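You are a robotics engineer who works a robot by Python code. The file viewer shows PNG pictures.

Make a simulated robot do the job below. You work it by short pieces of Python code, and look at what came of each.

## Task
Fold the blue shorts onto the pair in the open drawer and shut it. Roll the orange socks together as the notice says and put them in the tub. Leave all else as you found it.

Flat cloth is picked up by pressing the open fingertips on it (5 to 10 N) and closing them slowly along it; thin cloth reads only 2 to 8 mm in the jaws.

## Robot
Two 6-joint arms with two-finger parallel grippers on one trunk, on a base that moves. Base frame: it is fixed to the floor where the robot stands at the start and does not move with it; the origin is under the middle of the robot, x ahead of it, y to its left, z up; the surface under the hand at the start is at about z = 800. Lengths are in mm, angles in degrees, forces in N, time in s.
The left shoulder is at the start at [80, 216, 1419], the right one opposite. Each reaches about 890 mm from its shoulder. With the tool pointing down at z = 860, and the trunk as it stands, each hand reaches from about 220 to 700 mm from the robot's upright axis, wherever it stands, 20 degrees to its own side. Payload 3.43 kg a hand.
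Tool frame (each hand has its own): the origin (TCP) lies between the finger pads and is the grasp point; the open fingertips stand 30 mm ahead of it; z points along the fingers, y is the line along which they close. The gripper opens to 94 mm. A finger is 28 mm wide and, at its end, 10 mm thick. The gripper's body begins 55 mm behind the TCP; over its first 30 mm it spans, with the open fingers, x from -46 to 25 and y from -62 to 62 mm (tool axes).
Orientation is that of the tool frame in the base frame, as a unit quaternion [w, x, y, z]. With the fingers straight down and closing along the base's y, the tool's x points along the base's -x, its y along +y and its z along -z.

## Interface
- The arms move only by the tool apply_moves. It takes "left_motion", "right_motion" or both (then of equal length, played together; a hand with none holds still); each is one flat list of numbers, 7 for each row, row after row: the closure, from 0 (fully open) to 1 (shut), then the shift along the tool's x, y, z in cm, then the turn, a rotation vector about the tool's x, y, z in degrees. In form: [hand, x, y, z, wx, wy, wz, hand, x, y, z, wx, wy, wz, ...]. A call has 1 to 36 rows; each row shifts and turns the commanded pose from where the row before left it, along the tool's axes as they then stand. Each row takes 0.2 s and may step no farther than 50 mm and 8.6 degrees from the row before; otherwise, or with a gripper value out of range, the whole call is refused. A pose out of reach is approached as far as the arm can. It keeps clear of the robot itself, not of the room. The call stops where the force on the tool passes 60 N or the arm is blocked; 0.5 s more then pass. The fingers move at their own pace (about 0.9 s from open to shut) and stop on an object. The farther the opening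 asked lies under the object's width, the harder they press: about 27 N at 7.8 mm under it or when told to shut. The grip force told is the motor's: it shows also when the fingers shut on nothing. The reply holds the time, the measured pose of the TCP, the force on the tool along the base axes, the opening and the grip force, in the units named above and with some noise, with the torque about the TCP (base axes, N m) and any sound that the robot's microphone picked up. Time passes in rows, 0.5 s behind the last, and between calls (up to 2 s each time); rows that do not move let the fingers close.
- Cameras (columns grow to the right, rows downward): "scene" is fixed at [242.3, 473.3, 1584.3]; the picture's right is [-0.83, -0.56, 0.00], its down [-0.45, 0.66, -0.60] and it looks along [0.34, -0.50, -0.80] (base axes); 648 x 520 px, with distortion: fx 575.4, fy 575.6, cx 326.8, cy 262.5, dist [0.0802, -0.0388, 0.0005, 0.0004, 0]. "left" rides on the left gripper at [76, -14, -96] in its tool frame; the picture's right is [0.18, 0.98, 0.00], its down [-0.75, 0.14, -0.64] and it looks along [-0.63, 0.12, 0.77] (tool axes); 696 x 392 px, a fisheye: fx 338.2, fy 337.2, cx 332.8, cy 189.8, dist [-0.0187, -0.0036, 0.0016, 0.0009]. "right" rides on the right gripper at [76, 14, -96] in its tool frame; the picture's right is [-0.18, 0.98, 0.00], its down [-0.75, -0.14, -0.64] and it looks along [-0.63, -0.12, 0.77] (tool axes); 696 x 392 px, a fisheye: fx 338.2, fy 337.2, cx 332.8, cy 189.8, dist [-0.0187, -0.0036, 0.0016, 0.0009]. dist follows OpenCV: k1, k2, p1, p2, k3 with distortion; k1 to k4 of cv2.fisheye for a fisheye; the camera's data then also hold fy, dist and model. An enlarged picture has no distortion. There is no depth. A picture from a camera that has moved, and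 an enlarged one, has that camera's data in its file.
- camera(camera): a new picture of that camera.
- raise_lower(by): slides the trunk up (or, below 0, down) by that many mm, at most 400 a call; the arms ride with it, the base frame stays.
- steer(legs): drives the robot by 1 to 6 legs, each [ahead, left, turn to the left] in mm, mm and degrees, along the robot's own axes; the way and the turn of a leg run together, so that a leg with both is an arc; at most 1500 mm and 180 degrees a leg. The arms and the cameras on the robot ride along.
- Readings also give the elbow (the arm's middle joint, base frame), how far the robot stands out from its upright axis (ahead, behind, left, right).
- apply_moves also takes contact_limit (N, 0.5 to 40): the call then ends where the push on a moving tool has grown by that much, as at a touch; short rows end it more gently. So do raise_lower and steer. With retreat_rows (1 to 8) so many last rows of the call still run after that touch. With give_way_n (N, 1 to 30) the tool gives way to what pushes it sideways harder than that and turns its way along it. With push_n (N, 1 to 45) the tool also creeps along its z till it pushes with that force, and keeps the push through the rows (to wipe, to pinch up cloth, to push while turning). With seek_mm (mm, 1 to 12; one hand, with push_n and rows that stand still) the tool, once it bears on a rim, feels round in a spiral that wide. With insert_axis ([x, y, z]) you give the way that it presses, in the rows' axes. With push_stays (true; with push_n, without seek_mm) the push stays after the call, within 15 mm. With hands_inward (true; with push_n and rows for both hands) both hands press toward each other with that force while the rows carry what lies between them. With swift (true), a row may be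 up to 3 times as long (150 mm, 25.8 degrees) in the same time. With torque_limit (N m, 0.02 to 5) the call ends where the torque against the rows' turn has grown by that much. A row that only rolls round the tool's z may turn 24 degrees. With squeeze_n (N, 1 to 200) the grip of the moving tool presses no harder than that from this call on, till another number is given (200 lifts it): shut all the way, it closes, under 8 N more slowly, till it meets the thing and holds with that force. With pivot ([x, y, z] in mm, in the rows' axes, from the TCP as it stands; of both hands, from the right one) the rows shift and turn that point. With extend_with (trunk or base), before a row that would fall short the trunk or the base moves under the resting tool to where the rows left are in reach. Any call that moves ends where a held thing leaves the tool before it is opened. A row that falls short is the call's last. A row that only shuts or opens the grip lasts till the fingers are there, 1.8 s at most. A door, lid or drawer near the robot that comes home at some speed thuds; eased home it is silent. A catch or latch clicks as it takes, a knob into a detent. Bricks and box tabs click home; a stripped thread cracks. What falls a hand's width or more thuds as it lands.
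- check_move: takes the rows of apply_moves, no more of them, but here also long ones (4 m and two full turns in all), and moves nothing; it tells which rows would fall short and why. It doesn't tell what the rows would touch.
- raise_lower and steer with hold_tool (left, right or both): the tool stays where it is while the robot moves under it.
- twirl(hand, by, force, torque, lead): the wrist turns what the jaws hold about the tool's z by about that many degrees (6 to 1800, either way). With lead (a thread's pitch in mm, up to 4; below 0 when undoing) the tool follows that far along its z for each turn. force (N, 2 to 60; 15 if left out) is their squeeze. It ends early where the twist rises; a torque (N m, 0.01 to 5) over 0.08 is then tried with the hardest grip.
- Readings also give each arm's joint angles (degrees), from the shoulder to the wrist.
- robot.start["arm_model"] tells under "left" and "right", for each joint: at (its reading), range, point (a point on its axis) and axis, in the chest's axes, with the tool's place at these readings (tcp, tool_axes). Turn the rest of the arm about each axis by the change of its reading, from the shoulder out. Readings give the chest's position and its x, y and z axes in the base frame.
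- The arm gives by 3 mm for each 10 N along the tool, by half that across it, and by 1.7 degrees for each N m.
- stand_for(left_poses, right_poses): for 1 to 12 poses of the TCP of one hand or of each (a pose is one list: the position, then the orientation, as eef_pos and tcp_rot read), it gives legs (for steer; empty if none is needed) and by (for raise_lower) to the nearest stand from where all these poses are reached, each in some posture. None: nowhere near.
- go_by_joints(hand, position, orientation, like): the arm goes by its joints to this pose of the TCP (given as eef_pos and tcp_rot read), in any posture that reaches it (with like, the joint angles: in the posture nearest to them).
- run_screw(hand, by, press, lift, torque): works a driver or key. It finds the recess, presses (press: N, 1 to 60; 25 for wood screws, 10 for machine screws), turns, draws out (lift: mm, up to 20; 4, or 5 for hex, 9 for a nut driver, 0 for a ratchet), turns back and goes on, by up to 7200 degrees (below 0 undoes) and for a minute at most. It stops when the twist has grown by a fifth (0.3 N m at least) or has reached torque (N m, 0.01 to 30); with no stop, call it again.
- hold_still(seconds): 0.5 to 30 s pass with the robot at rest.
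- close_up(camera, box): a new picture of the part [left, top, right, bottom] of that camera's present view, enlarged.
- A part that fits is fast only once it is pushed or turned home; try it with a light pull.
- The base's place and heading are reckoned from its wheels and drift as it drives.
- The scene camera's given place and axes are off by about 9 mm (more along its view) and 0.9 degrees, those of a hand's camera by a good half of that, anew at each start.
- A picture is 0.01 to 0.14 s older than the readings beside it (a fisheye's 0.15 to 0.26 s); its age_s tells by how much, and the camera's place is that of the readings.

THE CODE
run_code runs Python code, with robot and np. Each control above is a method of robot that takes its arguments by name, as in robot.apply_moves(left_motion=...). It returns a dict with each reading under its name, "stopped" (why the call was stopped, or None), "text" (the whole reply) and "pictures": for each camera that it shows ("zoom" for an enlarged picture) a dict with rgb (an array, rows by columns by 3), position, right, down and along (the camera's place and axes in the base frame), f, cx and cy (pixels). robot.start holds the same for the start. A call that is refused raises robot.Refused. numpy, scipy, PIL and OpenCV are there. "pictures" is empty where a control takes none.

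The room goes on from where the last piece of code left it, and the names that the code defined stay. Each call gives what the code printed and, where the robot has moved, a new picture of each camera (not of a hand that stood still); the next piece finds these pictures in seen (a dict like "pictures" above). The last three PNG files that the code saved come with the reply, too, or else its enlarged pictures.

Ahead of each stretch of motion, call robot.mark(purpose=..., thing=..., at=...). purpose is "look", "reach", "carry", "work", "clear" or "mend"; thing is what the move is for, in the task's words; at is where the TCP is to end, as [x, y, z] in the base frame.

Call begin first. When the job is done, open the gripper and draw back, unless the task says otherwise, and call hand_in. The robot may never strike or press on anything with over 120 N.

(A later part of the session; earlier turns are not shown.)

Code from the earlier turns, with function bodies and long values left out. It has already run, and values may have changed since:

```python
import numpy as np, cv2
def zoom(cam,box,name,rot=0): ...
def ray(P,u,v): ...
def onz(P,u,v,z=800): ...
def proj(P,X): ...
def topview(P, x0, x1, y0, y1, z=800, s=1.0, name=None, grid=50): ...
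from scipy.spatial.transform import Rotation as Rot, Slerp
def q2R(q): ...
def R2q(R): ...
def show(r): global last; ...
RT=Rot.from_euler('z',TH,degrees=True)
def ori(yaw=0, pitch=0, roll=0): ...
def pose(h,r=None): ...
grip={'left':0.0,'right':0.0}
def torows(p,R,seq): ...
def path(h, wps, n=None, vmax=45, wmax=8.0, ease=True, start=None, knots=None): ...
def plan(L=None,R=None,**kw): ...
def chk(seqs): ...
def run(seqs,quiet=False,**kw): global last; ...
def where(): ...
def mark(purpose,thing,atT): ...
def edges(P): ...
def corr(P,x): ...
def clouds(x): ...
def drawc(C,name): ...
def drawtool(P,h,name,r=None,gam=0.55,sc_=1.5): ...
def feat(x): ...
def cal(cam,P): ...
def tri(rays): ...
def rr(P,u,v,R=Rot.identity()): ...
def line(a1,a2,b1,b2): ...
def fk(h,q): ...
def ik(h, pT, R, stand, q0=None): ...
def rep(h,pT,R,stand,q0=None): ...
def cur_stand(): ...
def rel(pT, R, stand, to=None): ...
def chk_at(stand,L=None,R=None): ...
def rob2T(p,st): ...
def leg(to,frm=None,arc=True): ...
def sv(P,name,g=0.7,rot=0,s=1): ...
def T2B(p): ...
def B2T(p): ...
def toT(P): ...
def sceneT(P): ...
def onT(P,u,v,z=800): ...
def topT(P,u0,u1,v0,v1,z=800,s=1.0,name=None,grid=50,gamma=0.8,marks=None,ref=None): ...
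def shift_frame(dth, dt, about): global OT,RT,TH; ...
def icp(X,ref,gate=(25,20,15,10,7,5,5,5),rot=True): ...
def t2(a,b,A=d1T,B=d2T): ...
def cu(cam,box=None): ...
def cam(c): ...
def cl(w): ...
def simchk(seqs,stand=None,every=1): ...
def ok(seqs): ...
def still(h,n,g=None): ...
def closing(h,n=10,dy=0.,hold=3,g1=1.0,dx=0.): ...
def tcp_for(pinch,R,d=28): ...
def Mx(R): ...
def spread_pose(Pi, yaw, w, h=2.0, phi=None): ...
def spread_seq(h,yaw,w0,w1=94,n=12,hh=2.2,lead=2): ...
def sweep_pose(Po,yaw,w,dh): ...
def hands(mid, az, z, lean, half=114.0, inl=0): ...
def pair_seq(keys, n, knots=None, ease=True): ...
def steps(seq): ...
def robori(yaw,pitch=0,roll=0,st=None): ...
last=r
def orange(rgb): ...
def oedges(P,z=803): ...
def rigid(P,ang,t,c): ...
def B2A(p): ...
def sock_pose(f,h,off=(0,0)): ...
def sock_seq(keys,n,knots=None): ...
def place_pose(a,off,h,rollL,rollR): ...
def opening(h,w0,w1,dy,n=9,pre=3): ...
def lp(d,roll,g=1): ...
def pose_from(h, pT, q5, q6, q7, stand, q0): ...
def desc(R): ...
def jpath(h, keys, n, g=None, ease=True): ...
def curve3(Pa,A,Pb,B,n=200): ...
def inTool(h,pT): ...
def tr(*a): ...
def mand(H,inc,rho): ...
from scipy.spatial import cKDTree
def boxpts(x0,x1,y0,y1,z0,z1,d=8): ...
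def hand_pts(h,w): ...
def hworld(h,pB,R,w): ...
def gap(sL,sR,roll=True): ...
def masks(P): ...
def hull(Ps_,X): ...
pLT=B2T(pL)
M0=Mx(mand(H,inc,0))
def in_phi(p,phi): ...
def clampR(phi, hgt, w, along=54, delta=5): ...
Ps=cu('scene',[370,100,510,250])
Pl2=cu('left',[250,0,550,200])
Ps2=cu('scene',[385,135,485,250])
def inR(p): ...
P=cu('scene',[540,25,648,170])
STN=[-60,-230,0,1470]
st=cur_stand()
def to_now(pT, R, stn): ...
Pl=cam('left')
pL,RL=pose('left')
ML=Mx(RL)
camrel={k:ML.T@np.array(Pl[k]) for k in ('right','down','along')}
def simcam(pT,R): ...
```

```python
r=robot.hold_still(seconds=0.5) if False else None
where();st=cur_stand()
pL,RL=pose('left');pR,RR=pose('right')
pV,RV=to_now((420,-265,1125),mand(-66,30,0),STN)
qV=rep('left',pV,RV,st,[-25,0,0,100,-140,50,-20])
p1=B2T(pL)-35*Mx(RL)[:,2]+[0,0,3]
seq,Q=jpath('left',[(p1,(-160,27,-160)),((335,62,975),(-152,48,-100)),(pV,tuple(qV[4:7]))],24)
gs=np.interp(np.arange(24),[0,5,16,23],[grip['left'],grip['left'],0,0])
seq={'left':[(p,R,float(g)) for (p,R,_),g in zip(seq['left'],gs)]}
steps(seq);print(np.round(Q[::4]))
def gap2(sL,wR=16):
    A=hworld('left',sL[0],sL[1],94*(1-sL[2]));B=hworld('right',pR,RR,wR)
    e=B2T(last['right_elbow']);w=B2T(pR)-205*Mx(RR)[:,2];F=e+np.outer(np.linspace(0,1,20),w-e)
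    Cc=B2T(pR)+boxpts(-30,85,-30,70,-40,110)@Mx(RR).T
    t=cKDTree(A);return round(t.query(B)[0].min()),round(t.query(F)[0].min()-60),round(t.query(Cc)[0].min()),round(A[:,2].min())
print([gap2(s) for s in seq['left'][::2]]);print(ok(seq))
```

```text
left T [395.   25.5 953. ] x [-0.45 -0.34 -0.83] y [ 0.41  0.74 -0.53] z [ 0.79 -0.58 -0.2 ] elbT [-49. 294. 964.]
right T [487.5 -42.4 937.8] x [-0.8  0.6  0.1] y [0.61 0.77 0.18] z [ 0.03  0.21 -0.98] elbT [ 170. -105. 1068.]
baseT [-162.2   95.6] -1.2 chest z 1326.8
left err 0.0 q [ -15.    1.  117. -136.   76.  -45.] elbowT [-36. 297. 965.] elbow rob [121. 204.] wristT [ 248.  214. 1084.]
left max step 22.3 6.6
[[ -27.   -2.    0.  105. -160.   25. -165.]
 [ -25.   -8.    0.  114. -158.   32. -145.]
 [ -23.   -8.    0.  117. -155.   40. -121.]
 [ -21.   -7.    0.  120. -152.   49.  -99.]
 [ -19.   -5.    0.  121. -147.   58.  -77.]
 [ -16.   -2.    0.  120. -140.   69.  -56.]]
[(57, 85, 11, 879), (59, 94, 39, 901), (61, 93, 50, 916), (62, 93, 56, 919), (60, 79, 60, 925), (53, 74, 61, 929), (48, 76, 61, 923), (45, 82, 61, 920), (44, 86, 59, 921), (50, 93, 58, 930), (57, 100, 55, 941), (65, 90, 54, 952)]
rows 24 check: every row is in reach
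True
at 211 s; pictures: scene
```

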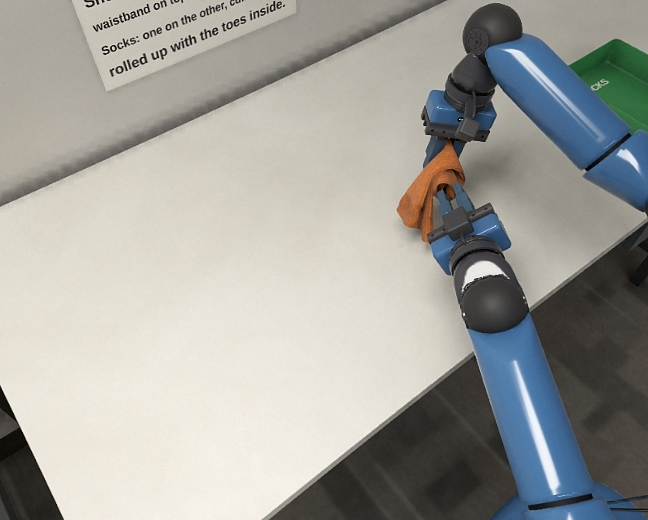

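```python
mark('clear','orange socks, left hand draws back',pV)
r=run(seq,quiet=True)
if not r['stopped']:
    st=cur_stand();pr=B2T(pose('right')[0])
    pe=Rot.from_euler('z',STN[2]-st[2],degrees=True).apply(pr-[st[0],st[1],0])+[STN[0],STN[1],0]
    mark('carry','orange socks, to the tub',pe)
    r=robot.steer(legs=[leg(STN[:3])]);show(r)
    if not r['stopped']:
        mark('carry','orange socks, to the tub',pe+[0,0,143])
        r=robot.raise_lower(by=143);show(r)
where()
Pl=cam('left'); sv(Pl,'a.png',s=1.6)
Pr=cam('right'); sv(Pr,'b.png',s=1.6)
```

```text
stopped None | time_s 219.1 | robot x, y, heading [-113.8, -215.4, -16.2] | chest position [-111.9, -216.8, 1326.8] | stands out [700.0, 410.0, 360.0, 350.0] | 
left [ 338.9 -383.3  981.8] [ 0.329  0.651 -0.571  0.376] F [-5.8, -1.8, -3.7] w 93.9 g 0.0 J [-14.9, 0.9, 0.0, 117.6, -135.8, 76.3, -45.0] elb [61.0, -53.0, 965.0]
right [ 478.6 -517.7  937.4] [-0.006  0.44   0.892  0.105] F [-0.7, -0.3, -0.3] w 16.3 g 12.3 J [-4.9, 38.9, 0.0, 70.6, 12.3, -106.5, 45.0] elb [155.0, -495.0, 1068.0]
stopped None | time_s 221.9 | robot x, y, heading [-113.9, -215.2, -16.2] | chest position [-111.9, -215.3, 1469.5] | stands out [700.0, 410.0, 360.0, 350.0] | 
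left [ 338.8 -382.4 1124.1] [ 0.33   0.65  -0.571  0.377] F [-6.2, -1.8, -4.0] w 93.9 g 0.1 J [-15.0, 0.9, 0.0, 117.6, -135.9, 76.2, -45.1] elb [61.0, -53.0, 1108.0]
right [ 478.7 -516.6 1080. ] [-0.005  0.44   0.892  0.104] F [-0.3, -1.0, -0.3] w 16.3 g 12.2 J [-4.9, 38.9, 0.0, 70.5, 12.3, -106.4, 45.0] elb [155.0, -495.0, 1211.0]
left T [ 425.  -265.  1124.1] x [ 0.2  -0.46  0.87] y [-0.92 -0.4  -0.  ] z [ 0.35 -0.79 -0.5 ] elbT [  67.  -26. 1108.]
right T [ 596.6 -355.2 1080. ] x [-0.81  0.58  0.1 ] y [0.59 0.79 0.18] z [ 0.03  0.21 -0.98] elbT [ 280. -424. 1211.]
baseT [ -56.3 -229.8] -0.1 chest z 1469.5
at 222 s; pictures: scene, right, left, a.png, b.png
```

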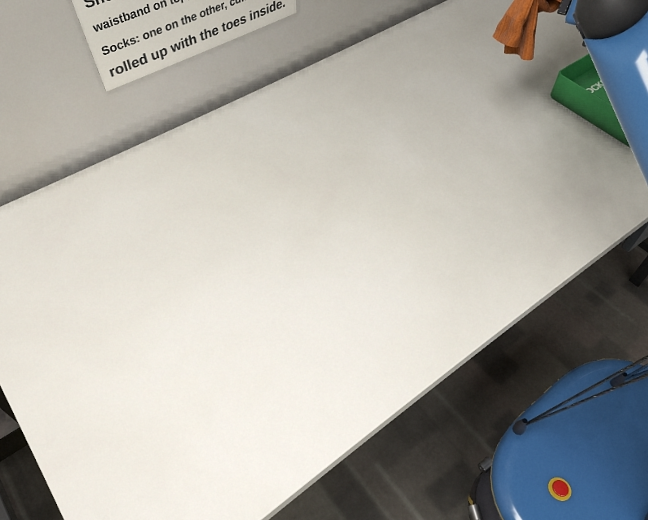

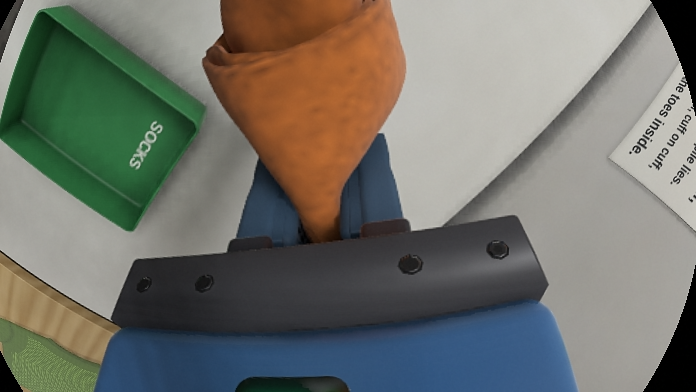

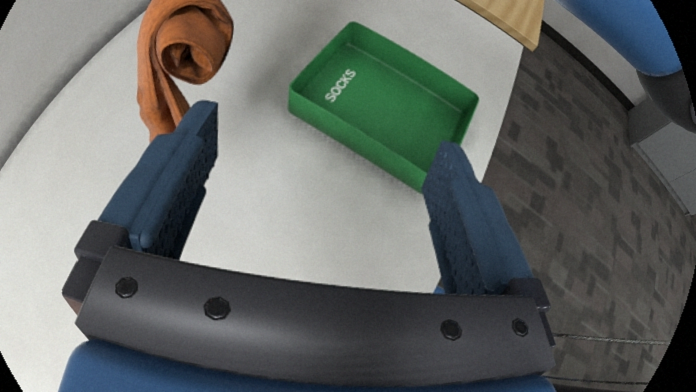

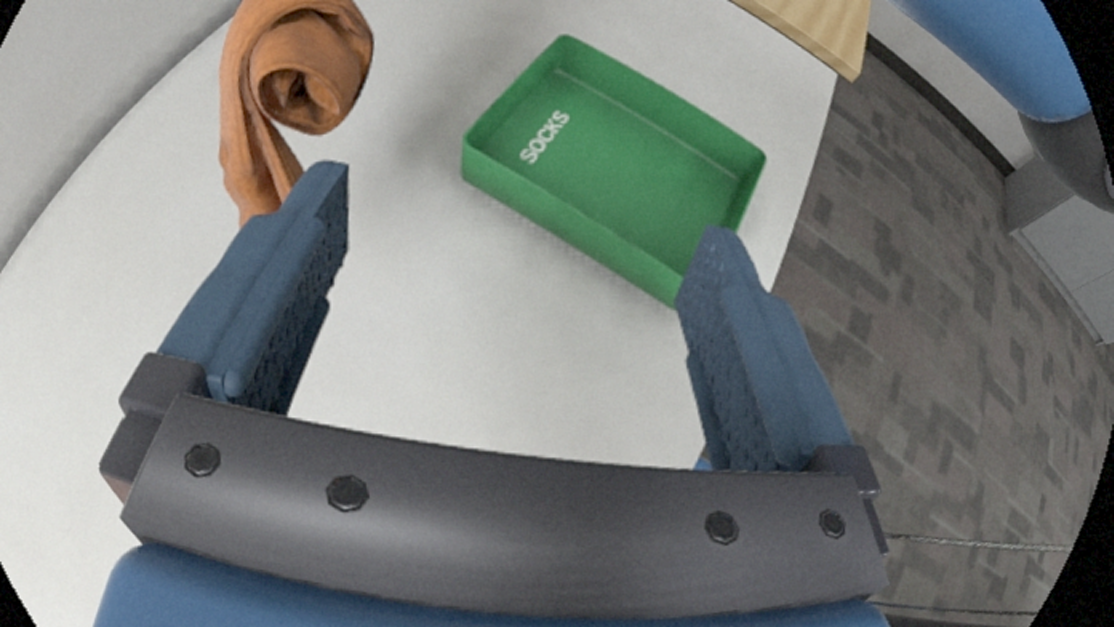

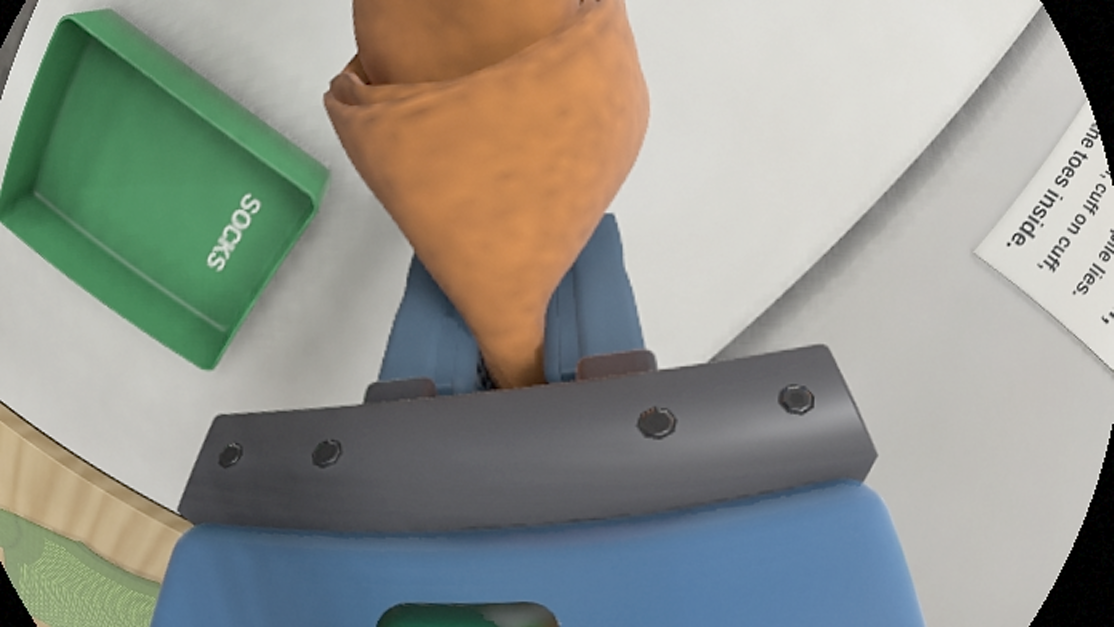

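```python
for nm,a,b in [('far-left rim',(464,138),(317,208)),('far-right rim',(565,36),(210,369)),('near-right rim',(766,157),(0,218)),('far-right floor',(556,71),(226,332)),('near-right floor',(738,178),(34,192)),('text S',(527,159),(255,200))]:
    p,e=tr((Pl,np.array(a)/1.6),(Pr,np.array(b)/1.6));print(nm,np.round(p),np.round(e,1))
topT(Pr,280,620,-690,-420,z=860,s=2,name='a.png')
Ps2=cu('scene',[480,0,580,75]); sv(Ps2,'b.png')
Pl2=cu('left',[110,0,270,160]); sv(Pl2,'c.png',g=0.55)
```

```text
far-left rim [ 559. -468.  867.] [1.6 1.6]
far-right rim [ 553. -644.  863.] [2.5 2.5]
near-right rim [ 311. -650.  851.] [2.2 2.2]
far-right floor [ 552. -645.  810.] [1.7 1.7]
near-right floor [ 324. -630.  819.] [2.8 2.8]
text S [ 517. -518.  811.] [2.4 2.4]
at 222 s; pictures: a.png, b.png, c.png
```

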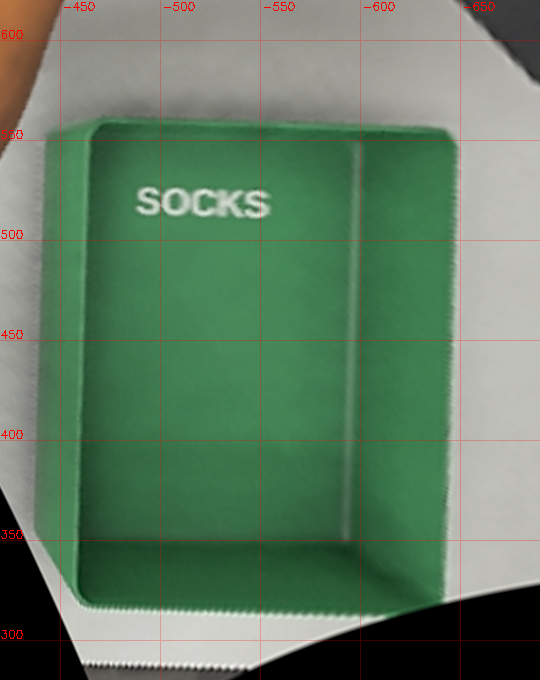

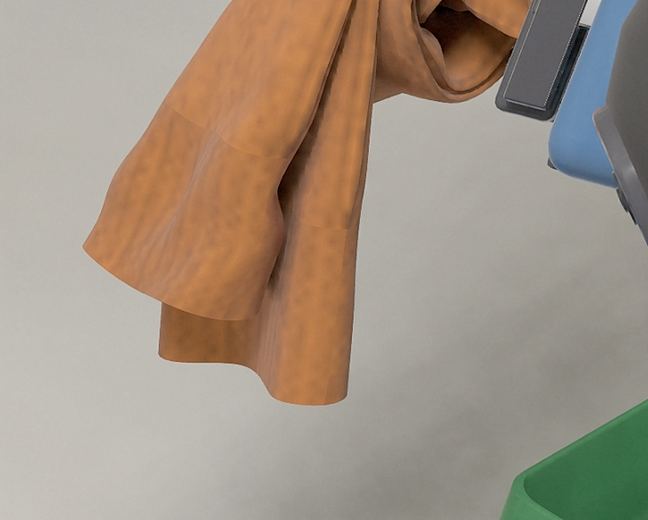

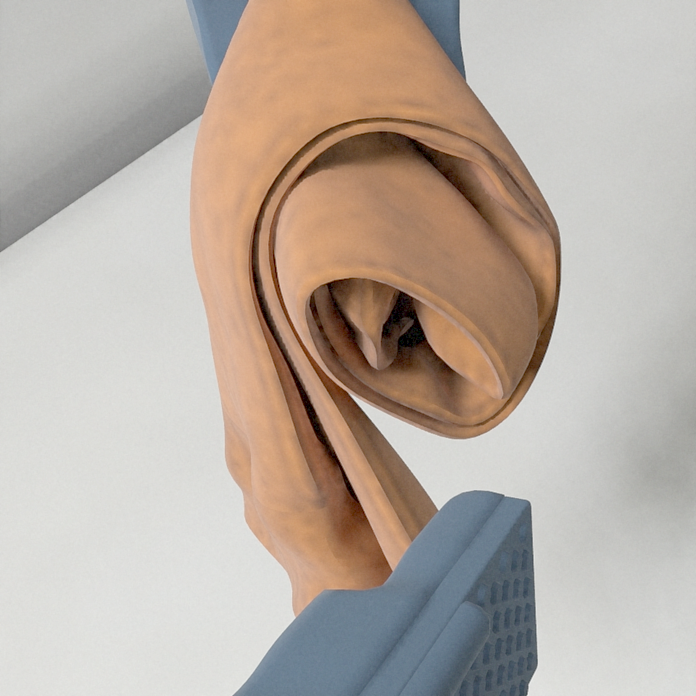

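```python
wp=[((480,-500,1040),ori(-68,0,3),1.0),((402,-574,990),ori(-88,0,-8),1.0),((388,-580,936),ori(-90,0,-18),1.0)]
seq={'right':path('right',wp,vmax=28,wmax=6)};steps(seq);simchk(seq)
pL,RL=pose('left')
tailp=np.array([[81,8,106],[20,25,125],[20,65,92],[70,31,89]])
for p,R,g in seq['right']:
    t=B2T(p)+tailp@Mx(R).T
    print(np.round(B2T(p)),gap((pL,RL,0),(p,R,cl(16)))[0],'tail zmin %.0f vmax %.0f umin %.0f'%(t[:,2].min(),t[:,1].max(),t[:,0].min()))
print(ok(seq))
```

```text
right max step 28.2 4.8
right max err 5.9 qmin [  -4.   12.   72.   -6. -115.   46.] qmax [  17.   38.  100.   12. -107.   71.] elbow z min 1122
[ 591. -364. 1079.] 76 tail zmin 963 vmax -280 umin 535
[ 577. -382. 1076.] 73 tail zmin 959 vmax -298 umin 526
[ 562. -402. 1072.] 72 tail zmin 954 vmax -318 umin 516
[ 547. -422. 1068.] 72 tail zmin 948 vmax -338 umin 507
[ 532. -441. 1062.] 73 tail zmin 942 vmax -357 umin 497
[ 516. -459. 1056.] 76 tail zmin 934 vmax -377 umin 486
[ 501. -477. 1049.] 83 tail zmin 927 vmax -396 umin 476
[ 485. -495. 1042.] 91 tail zmin 919 vmax -414 umin 466
[ 468. -512. 1035.] 102 tail zmin 911 vmax -432 umin 452
[ 450. -532. 1026.] 118 tail zmin 901 vmax -451 umin 435
[ 431. -550. 1017.] 135 tail zmin 890 vmax -469 umin 418
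[ 414. -565. 1005.] 150 tail zmin 878 vmax -484 umin 403
[ 402. -574.  991.] 160 tail zmin 864 vmax -493 umin 393
[ 395. -578.  971.] 166 tail zmin 844 vmax -497 umin 378
[ 389. -580.  947.] 173 tail zmin 820 vmax -499 umin 367
[ 388. -580.  936.] 177 tail zmin 809 vmax -499 umin 363
rows 16 check: right hand would fall short: row 10, 11 (row 10: joint 5 at its end (1 is at the shoulder); short by 9.0 mm and 2.0 degrees; another posture of the arm reaches the last pose; with extend_with the robot looks for a place from which the rows are in reach)
False
at 222 s; pictures: scene
```

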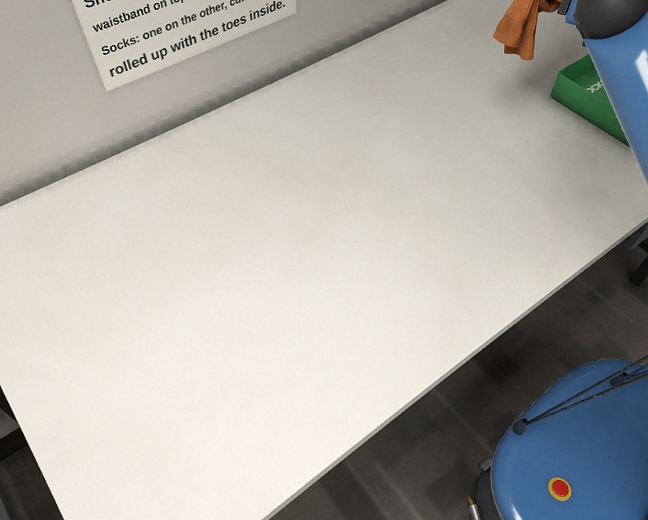

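```python
wp=[((480,-500,1035),ori(-68,0,7),1.0),((402,-574,988),ori(-88,0,-3),1.0),((388,-580,936),ori(-90,0,-16),1.0)]
seq={'right':path('right',wp,vmax=28,wmax=5)};steps(seq);simchk(seq)
for p,R,g in seq['right'][7:]:
    t=B2T(p)+tailp@Mx(R).T
    print(np.round(B2T(p)),'tail zmin %.0f vmax %.0f umin %.0f'%(t[:,2].min(),t[:,1].max(),t[:,0].min()))
if ok(seq):
    mark('carry','orange socks, into the tub',wp[-1][0])
    run(seq)
    Pl=cu('left',[270,10,500,200]); sv(Pl,'a.png')
    Pr=cam('right'); sv(Pr,'b.png',s=1.6)
    Ps=cu('scene',[548,20,648,160]); sv(Ps,'c.png')
```

```text
right max step 29.2 4.8
right max err 0.0 qmin [  -4.   10.   72.   -5. -114.   46.] qmax [  18.   38.  102.   12. -107.   71.] elbow z min 1120
[ 478. -502. 1034.] tail zmin 913 vmax -420 umin 467
[ 459. -522. 1026.] tail zmin 903 vmax -439 umin 451
[ 440. -541. 1017.] tail zmin 893 vmax -459 umin 434
[ 421. -559. 1007.] tail zmin 882 vmax -477 umin 418
[ 407. -571.  995.] tail zmin 869 vmax -489 umin 406
[ 399. -576.  981.] tail zmin 855 vmax -495 umin 395
[ 392. -578.  963.] tail zmin 836 vmax -497 umin 381
[ 389. -580.  945.] tail zmin 817 vmax -499 umin 370
[ 388. -580.  936.] tail zmin 809 vmax -499 umin 366
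rows 16 check: every row is in reach
stopped None | time_s 225.9 | robot x, y, heading [-113.9, -215.2, -16.2] | chest position [-112.0, -215.5, 1469.5] | stands out [560.0, 410.0, 360.0, 400.0] | 
left [ 338.9 -382.6 1124.8] [ 0.33   0.65  -0.571  0.377] F [-5.5, -1.9, -2.8] w 93.9 g 0.1 J [-15.0, 1.0, 0.0, 117.6, -135.9, 76.3, -45.0] elb [61.0, -53.0, 1108.0]
right [ 215.7 -674.8  935.9] [-0.111  0.79   0.598 -0.082] F [0.7, -0.2, -1.2] w 15.6 g 12.0 J [17.8, 13.5, 0.0, 84.6, -5.2, -113.1, 70.4] elb [4.0, -512.0, 1126.0]
TEXT: right joints allow a turn about the tool's z of: [100.0, -240.0]
left T [ 425.2 -265.2 1124.8] x [ 0.2  -0.46  0.87] y [-0.92 -0.4  -0.  ] z [ 0.35 -0.79 -0.5 ] elbT [  67.  -26. 1108.]
right T [ 387.8 -580.1  935.9] x [-0.01  1.    0.  ] y [ 0.96  0.01 -0.27] z [-0.27  0.   -0.96] elbT [ 139. -482. 1126.]
baseT [ -56.3 -229.8] -0.1 chest z 1469.5
at 227 s; pictures: scene, right, a.png, b.png, c.png
```

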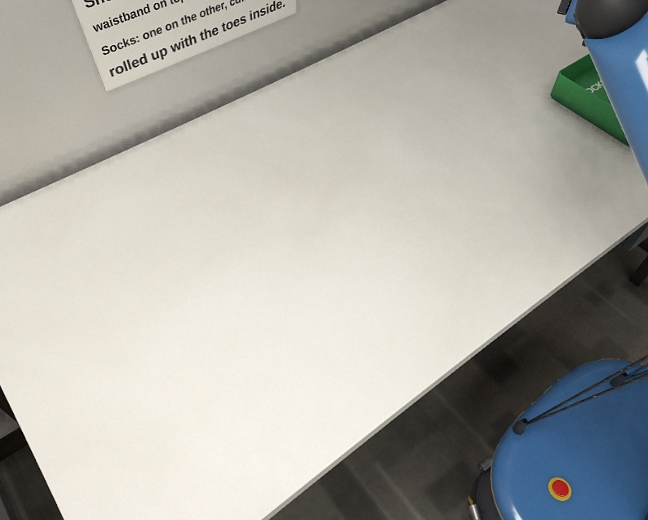

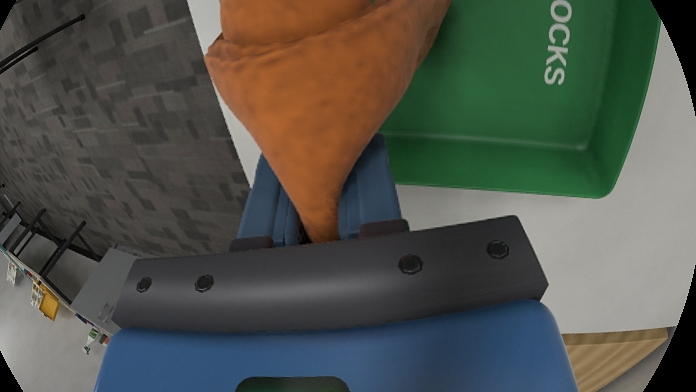

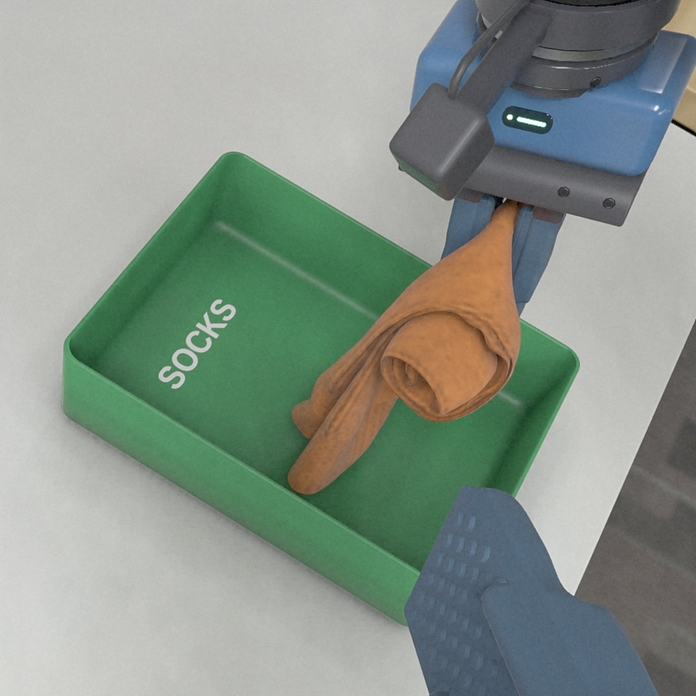

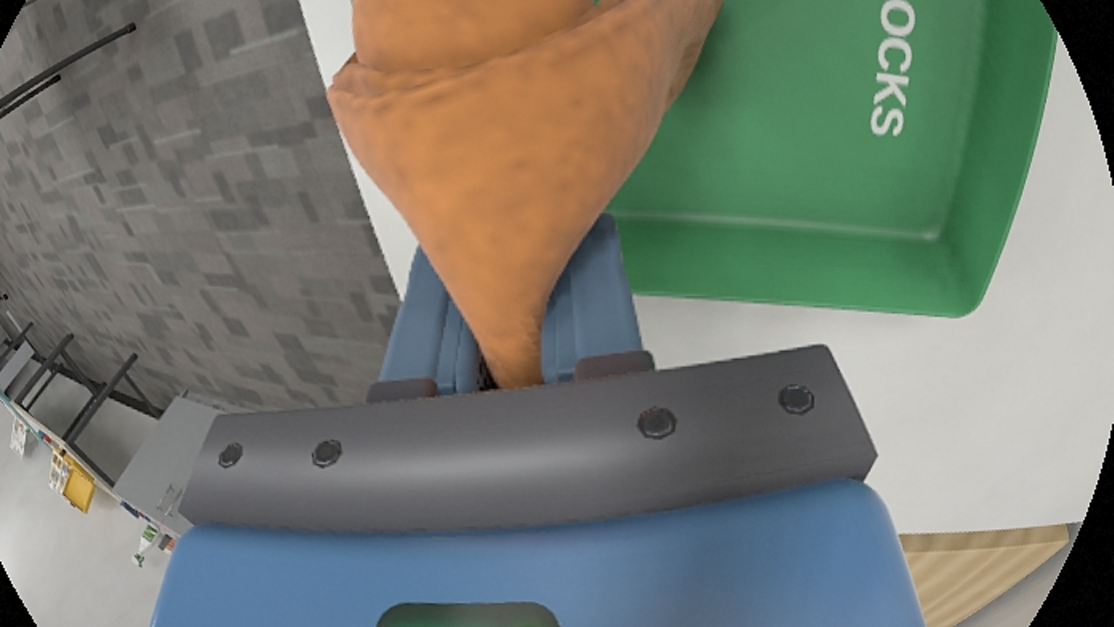

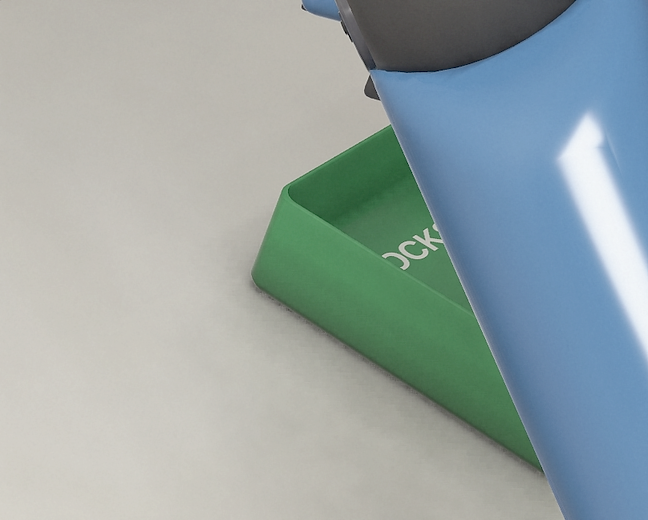

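```python
def onv(P,px,py,v):
    d=ray(P,px,py)[0];o=np.array(P['position']);return o+d*(v-o[1])/d[1]
for nm,uv in [('cuff a',(303,492)),('cuff b',(300,425)),('core',(410,380)),('roll bottom',(445,420)),('tail root',(385,325))]:
    print(nm,[np.round(onv(Pl,*uv,v)).tolist() for v in (-485,-500,-520,-550,-570)])
print([np.round(onT(Pl,*uv,862)).tolist() for uv in [(66,342),(230,152),(580,360),(420,572),(303,497)]])
P=cu('left',[350,80,460,170]); sv(P,'a.png')
```

```text
cuff a [[414.0, -485.0, 835.0], [413.0, -500.0, 812.0], [413.0, -520.0, 781.0], [412.0, -550.0, 735.0], [412.0, -570.0, 705.0]]
cuff b [[433.0, -485.0, 886.0], [433.0, -500.0, 865.0], [434.0, -520.0, 839.0], [436.0, -550.0, 799.0], [437.0, -570.0, 772.0]]
core [[400.0, -485.0, 950.0], [399.0, -500.0, 934.0], [398.0, -520.0, 912.0], [395.0, -550.0, 879.0], [394.0, -570.0, 857.0]]
roll bottom [[378.0, -485.0, 940.0], [375.0, -500.0, 923.0], [372.0, -520.0, 900.0], [367.0, -550.0, 866.0], [364.0, -570.0, 844.0]]
tail root [[421.0, -485.0, 970.0], [421.0, -500.0, 955.0], [421.0, -520.0, 934.0], [421.0, -550.0, 904.0], [422.0, -570.0, 884.0]]
[[561.0, -474.0, 862.0], [555.0, -649.0, 862.0], [313.0, -642.0, 862.0], [342.0, -461.0, 862.0], [413.0, -465.0, 862.0]]
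at 227 s; pictures: a.png
```

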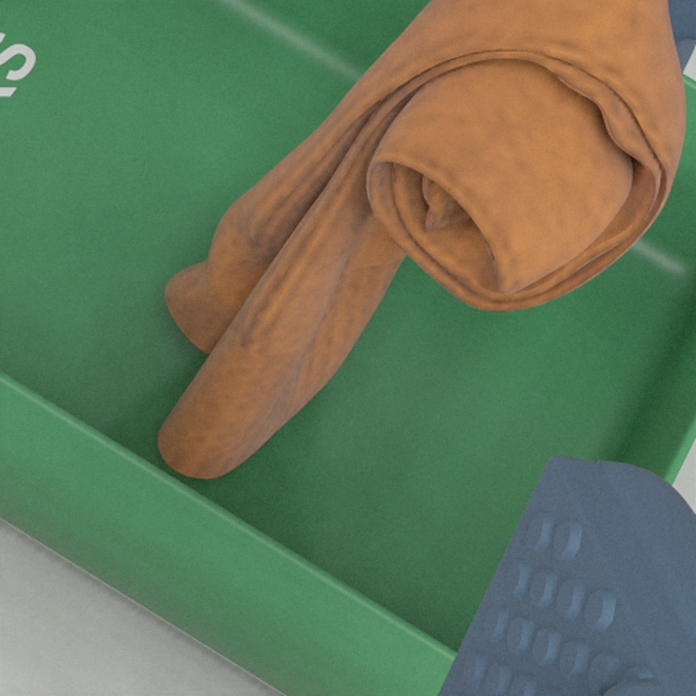

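```python
wp=[((402,-580,921),ori(-90,0,-16),1.0),((446,-578,905),ori(-90,0,-14),1.0),((484,-576,882),ori(-90,0,-8),1.0),((502,-575,864),ori(-90,0,0),1.0)]
seq={'right':path('right',wp,n=16)};steps(seq);simchk(seq)
if ok(seq):
    mark('carry','orange socks, lay the cuffs under the roll',wp[-1][0])
    run(seq)
    Pl=cu('left',[280,20,450,170]); sv(Pl,'a.png')
    Pr=cam('right'); sv(Pr,'b.png',s=1.6)
```

```text
right max step 11.8 1.9
right max err 0.0 qmin [  15.   14.   54.   -5. -112.   71.] qmax [ 18.  27.  83.   0. -80.  75.] elbow z min 1127
rows 16 check: every row is in reach
stopped None | time_s 231.0 | robot x, y, heading [-113.9, -215.2, -16.2] | chest position [-112.3, -215.3, 1469.5] | stands out [600.0, 410.0, 360.0, 390.0] | 
left [ 338.7 -382.4 1124.9] [ 0.33   0.65  -0.571  0.377] F [-5.5, -2.9, -3.2] w 93.9 g 0.1 J [-15.0, 1.0, 0.0, 117.6, -135.9, 76.3, -45.0] elb [61.0, -53.0, 1108.0]
right [ 325.9 -702.2  864.7] [ 0.001  0.801  0.599 -0.001] F [-1.5, 0.1, 0.7] w 15.6 g 12.5 J [15.2, 24.9, 0.0, 56.1, -0.2, -80.9, 75.1] elb [63.0, -541.0, 1157.0]
TEXT: right joints allow a turn about the tool's z of: [90.0, -240.0]
left T [ 424.9 -265.1 1124.9] x [ 0.2  -0.46  0.87] y [-0.92 -0.4  -0.  ] z [ 0.35 -0.79 -0.5 ] elbT [  67.  -26. 1108.]
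right T [ 501.2 -575.9  864.7] x [ 0.01  1.   -0.  ] y [ 1.   -0.01  0.  ] z [ 0. -0. -1.] elbT [ 204. -494. 1157.]
baseT [ -56.3 -229.8] -0.1 chest z 1469.5
at 231 s; pictures: scene, right, a.png, b.png
```

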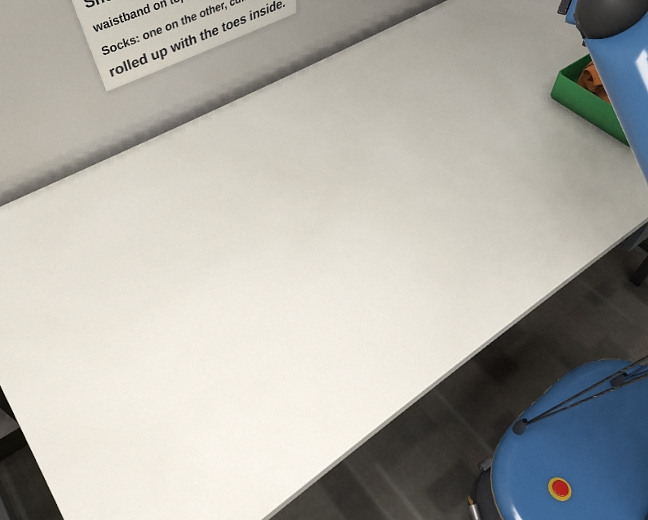

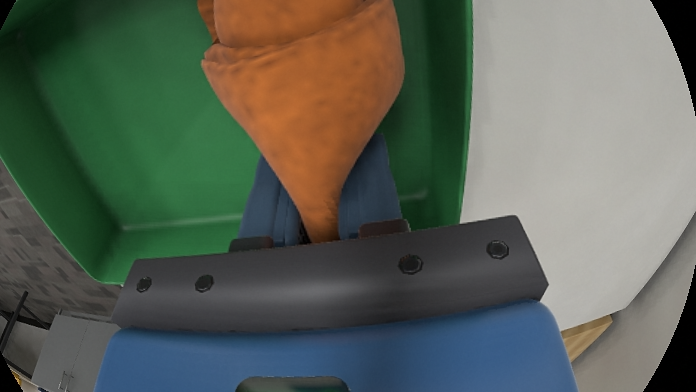

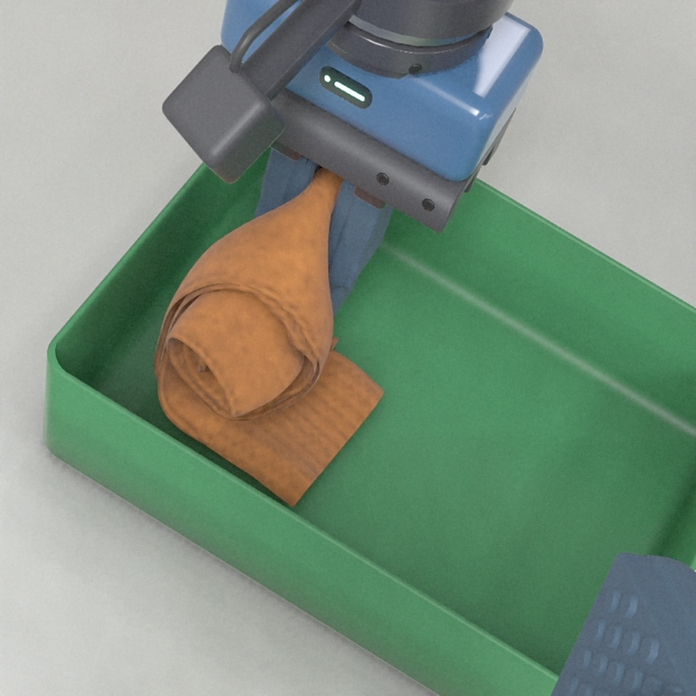

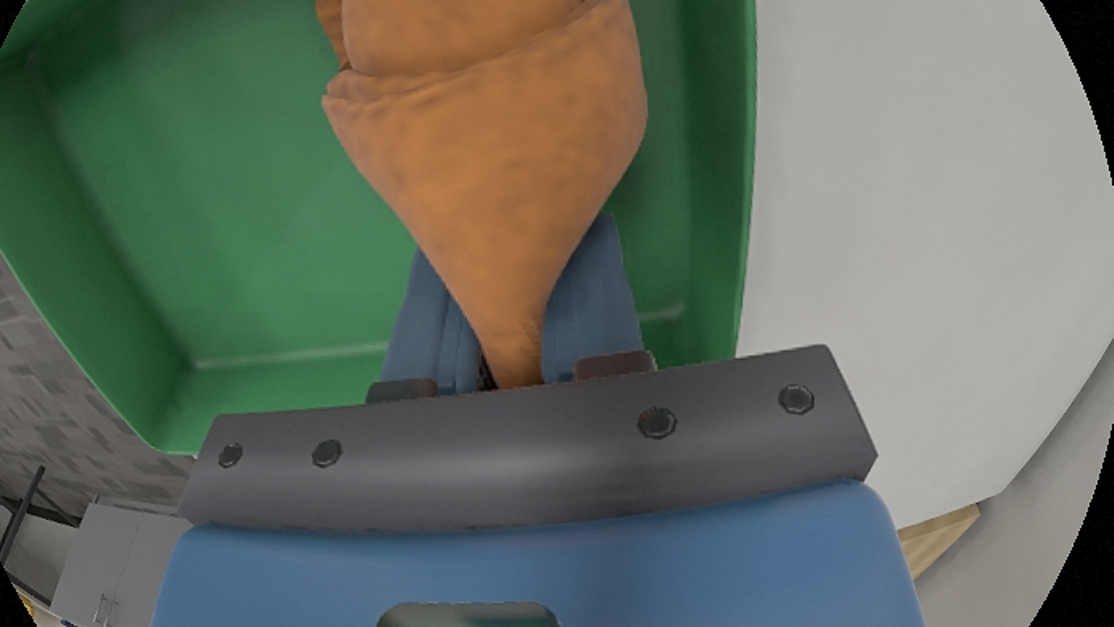

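```python
print([np.round(onT(Pl,*uv,808)).tolist() for uv in [(293,506),(384,394),(337,341)]])
wp=[((502,-576,855),ori(-90,0,20),1.0),((498,-576,848),ori(-90,0,47),1.0)]
seq={'right':path('right',wp,n=12)};steps(seq);simchk(seq)
for p,R,g in seq['right'][3::4]:
    A=hworld('right',p,R,16);lo=A[A[:,2]<868];print(np.round(lo.min(0)),np.round(lo.max(0)))
if ok(seq):
    mark('carry','orange socks, roll them onto the cuffs in the tub',wp[-1][0])
    run(seq,contact_limit=8)
    Pl=cu('left',[280,20,450,170]); sv(Pl,'a.png')
    Ps=cu('scene',[548,30,628,130]); sv(Ps,'b.png')
```

```text
[[460.0, -503.0, 808.0], [452.0, -575.0, 808.0], [482.0, -587.0, 808.0]]
right max step 2.3 4.4
right max err 0.0 qmin [ 15.   3.  57.   0. -79.  49.] qmax [ 22.  24.  73.  30. -33.  75.] elbow z min 1110
[ 475. -590.  824.] [ 527. -562.  868.]
[ 418. -601.  816.] [ 532. -551.  868.]
[ 388. -622.  814.] [ 532. -544.  868.]
rows 12 check: every row is in reach
stopped None | time_s 233.8 | robot x, y, heading [-113.9, -215.2, -16.2] | chest position [-112.4, -215.3, 1469.5] | stands out [590.0, 410.0, 360.0, 400.0] | 
left [ 338.6 -382.4 1125. ] [ 0.33   0.65  -0.571  0.377] F [-5.1, -3.2, -2.7] w 93.9 g 0.0 J [-15.0, 1.0, 0.0, 117.6, -135.9, 76.3, -45.0] elb [61.0, -53.0, 1108.0]
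right [ 322.6 -701.4  848.2] [0.317 0.734 0.55  0.24 ] F [-1.9, -1.3, 0.9] w 15.2 g 12.1 J [22.0, 2.5, 0.0, 72.0, 29.8, -33.6, 49.1] elb [-54.0, -477.0, 1109.0]
TEXT: right joints allow a turn about the tool's z of: [120.0, -220.0]
left T [ 424.9 -265.1 1125. ] x [ 0.2  -0.46  0.87] y [-0.92 -0.4  -0.  ] z [ 0.35 -0.79 -0.5 ] elbT [  67.  -26. 1108.]
right T [ 497.9 -576.   848.2] x [0. 1. 0.] y [ 0.68 -0.    0.73] z [ 0.73  0.   -0.68] elbT [  74. -465. 1109.]
baseT [ -56.3 -229.8] -0.1 chest z 1469.5
at 236 s; pictures: scene, right, a.png, b.png
```

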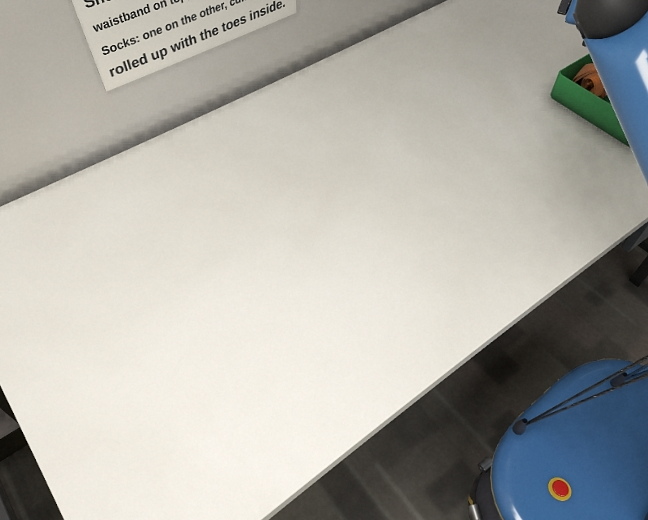

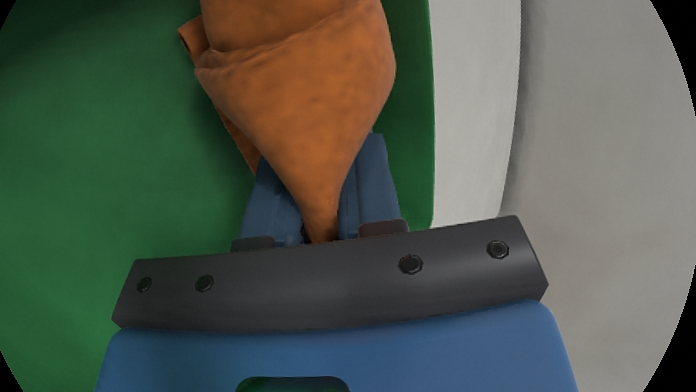

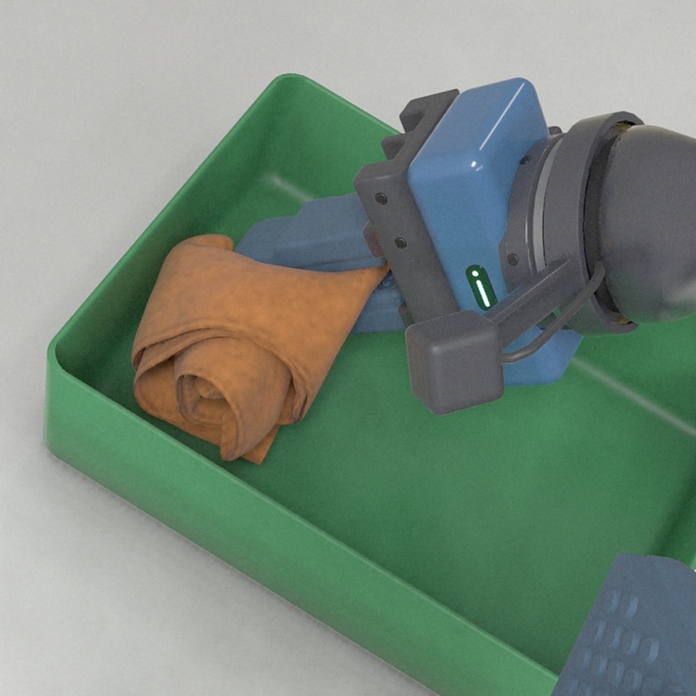

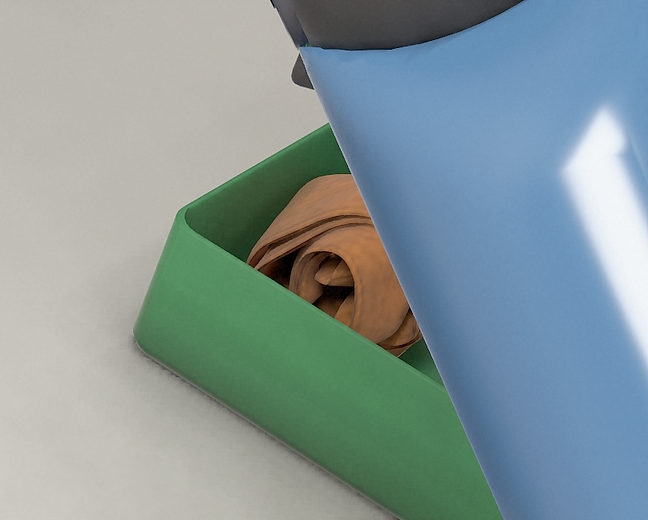

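```python
pR,RR=pose('right');p0=B2T(pR);M=Mx(RR)
def at(y,z): return p0+M[:,1]*y+M[:,2]*z
sq=[(pR,RR,cl(22)),(T2B(at(1,0)),RR,cl(28)),(T2B(at(3,0)),RR,cl(33)),(T2B(at(5,-1)),RR,cl(34)),(T2B(at(5,-3)),RR,cl(34))]
grip['right']=cl(34)
wp=[(at(4,-25),RR,cl(40)),(at(0,-60),RR,cl(48)),(at(4,-95),RR,cl(56)),((412,-572,965),ori(-90,0,38),0.15),((405,-568,1005),ori(-90,0,30),0)]
sq+=path('right',wp,n=17,start=(sq[-1][0],RR),knots=[4.5,8.5,11.5,14.5,17])
grip['right']=1.0
seq={'right':sq};steps(seq);simchk(seq)
for p,R,g in sq[2::2]:
    A=hworld('right',p,R,94*(1-g));lo=A[A[:,2]<868]
    print(np.round(B2T(p)),(np.round(lo.min(0)),np.round(lo.max(0))) if len(lo) else '',gap((pL,RL,0),(p,R,g))[0])
if ok(seq):
    mark('clear','orange socks, let go in the tub',wp[-1][0])
    run(seq)
    Pl=cu('left',[285,40,395,150]); sv(Pl,'a.png')
    Pr=cam('right'); sv(Pr,'b.png',s=1.6)
    Ps=cu('scene',[548,30,628,130]); sv(Ps,'c.png')
```

```text
right max step 20.2 3.5
right max err 0.0 qmin [ 22. -11.  72.  12. -83.  49.] qmax [ 27.   3. 117.  30. -33.  68.] elbow z min 1105
[ 500. -576.  850.] (array([ 394., -608.,  810.]), array([ 540., -544.,  868.])) 220
[ 499. -576.  854.] (array([ 393., -608.,  814.]), array([ 539., -544.,  867.])) 218
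[ 495. -576.  857.] (array([ 397., -601.,  816.]), array([ 536., -551.,  868.])) 216
[ 487. -576.  865.] (array([ 395., -601.,  823.]), array([ 529., -551.,  867.])) 212
[ 475. -576.  874.] (array([ 391., -601.,  830.]), array([ 482., -551.,  865.])) 207
[ 458. -576.  886.] (array([ 424., -590.,  841.]), array([ 464., -562.,  862.])) 204
[ 441. -576.  902.] (array([ 431., -590.,  855.]), array([ 445., -562.,  862.])) 200
[ 425. -576.  927.]  192
[ 412. -572.  965.]  175
[ 406. -569.  998.]  163
rows 22 check: every row is in reach
stopped None | time_s 247.5 | robot x, y, heading [-113.9, -215.2, -16.2] | chest position [-112.1, -215.3, 1469.5] | stands out [550.0, 410.0, 360.0, 390.0] | 
left [ 338.8 -382.5 1124.8] [ 0.33   0.65  -0.571  0.377] F [-6.1, -3.4, -2.9] w 93.9 g 0.0 J [-15.0, 1.0, 0.0, 117.6, -135.9, 76.3, -45.0] elb [61.0, -53.0, 1108.0]
right [ 235.9 -667.5 1005. ] [0.208 0.77  0.583 0.154] F [-1.1, -1.9, 0.8] w 91.6 g 0.0 J [23.6, -7.0, 0.0, 117.6, 11.5, -82.8, 67.5] elb [-101.0, -440.0, 1105.0]
TEXT: right joints allow a turn about the tool's z of: [100.0, -240.0]
left T [ 425.1 -265.1 1124.8] x [ 0.2  -0.46  0.87] y [-0.92 -0.4  -0.  ] z [ 0.35 -0.79 -0.5 ] elbT [  67.  -26. 1108.]
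right T [ 405.2 -567.5 1005. ] x [-0.    1.   -0.01] y [0.87 0.01 0.5 ] z [ 0.5  -0.   -0.87] elbT [  18. -442. 1105.]
baseT [ -56.3 -229.8] -0.1 chest z 1469.5
at 248 s; pictures: scene, right, a.png, b.png, c.png
```

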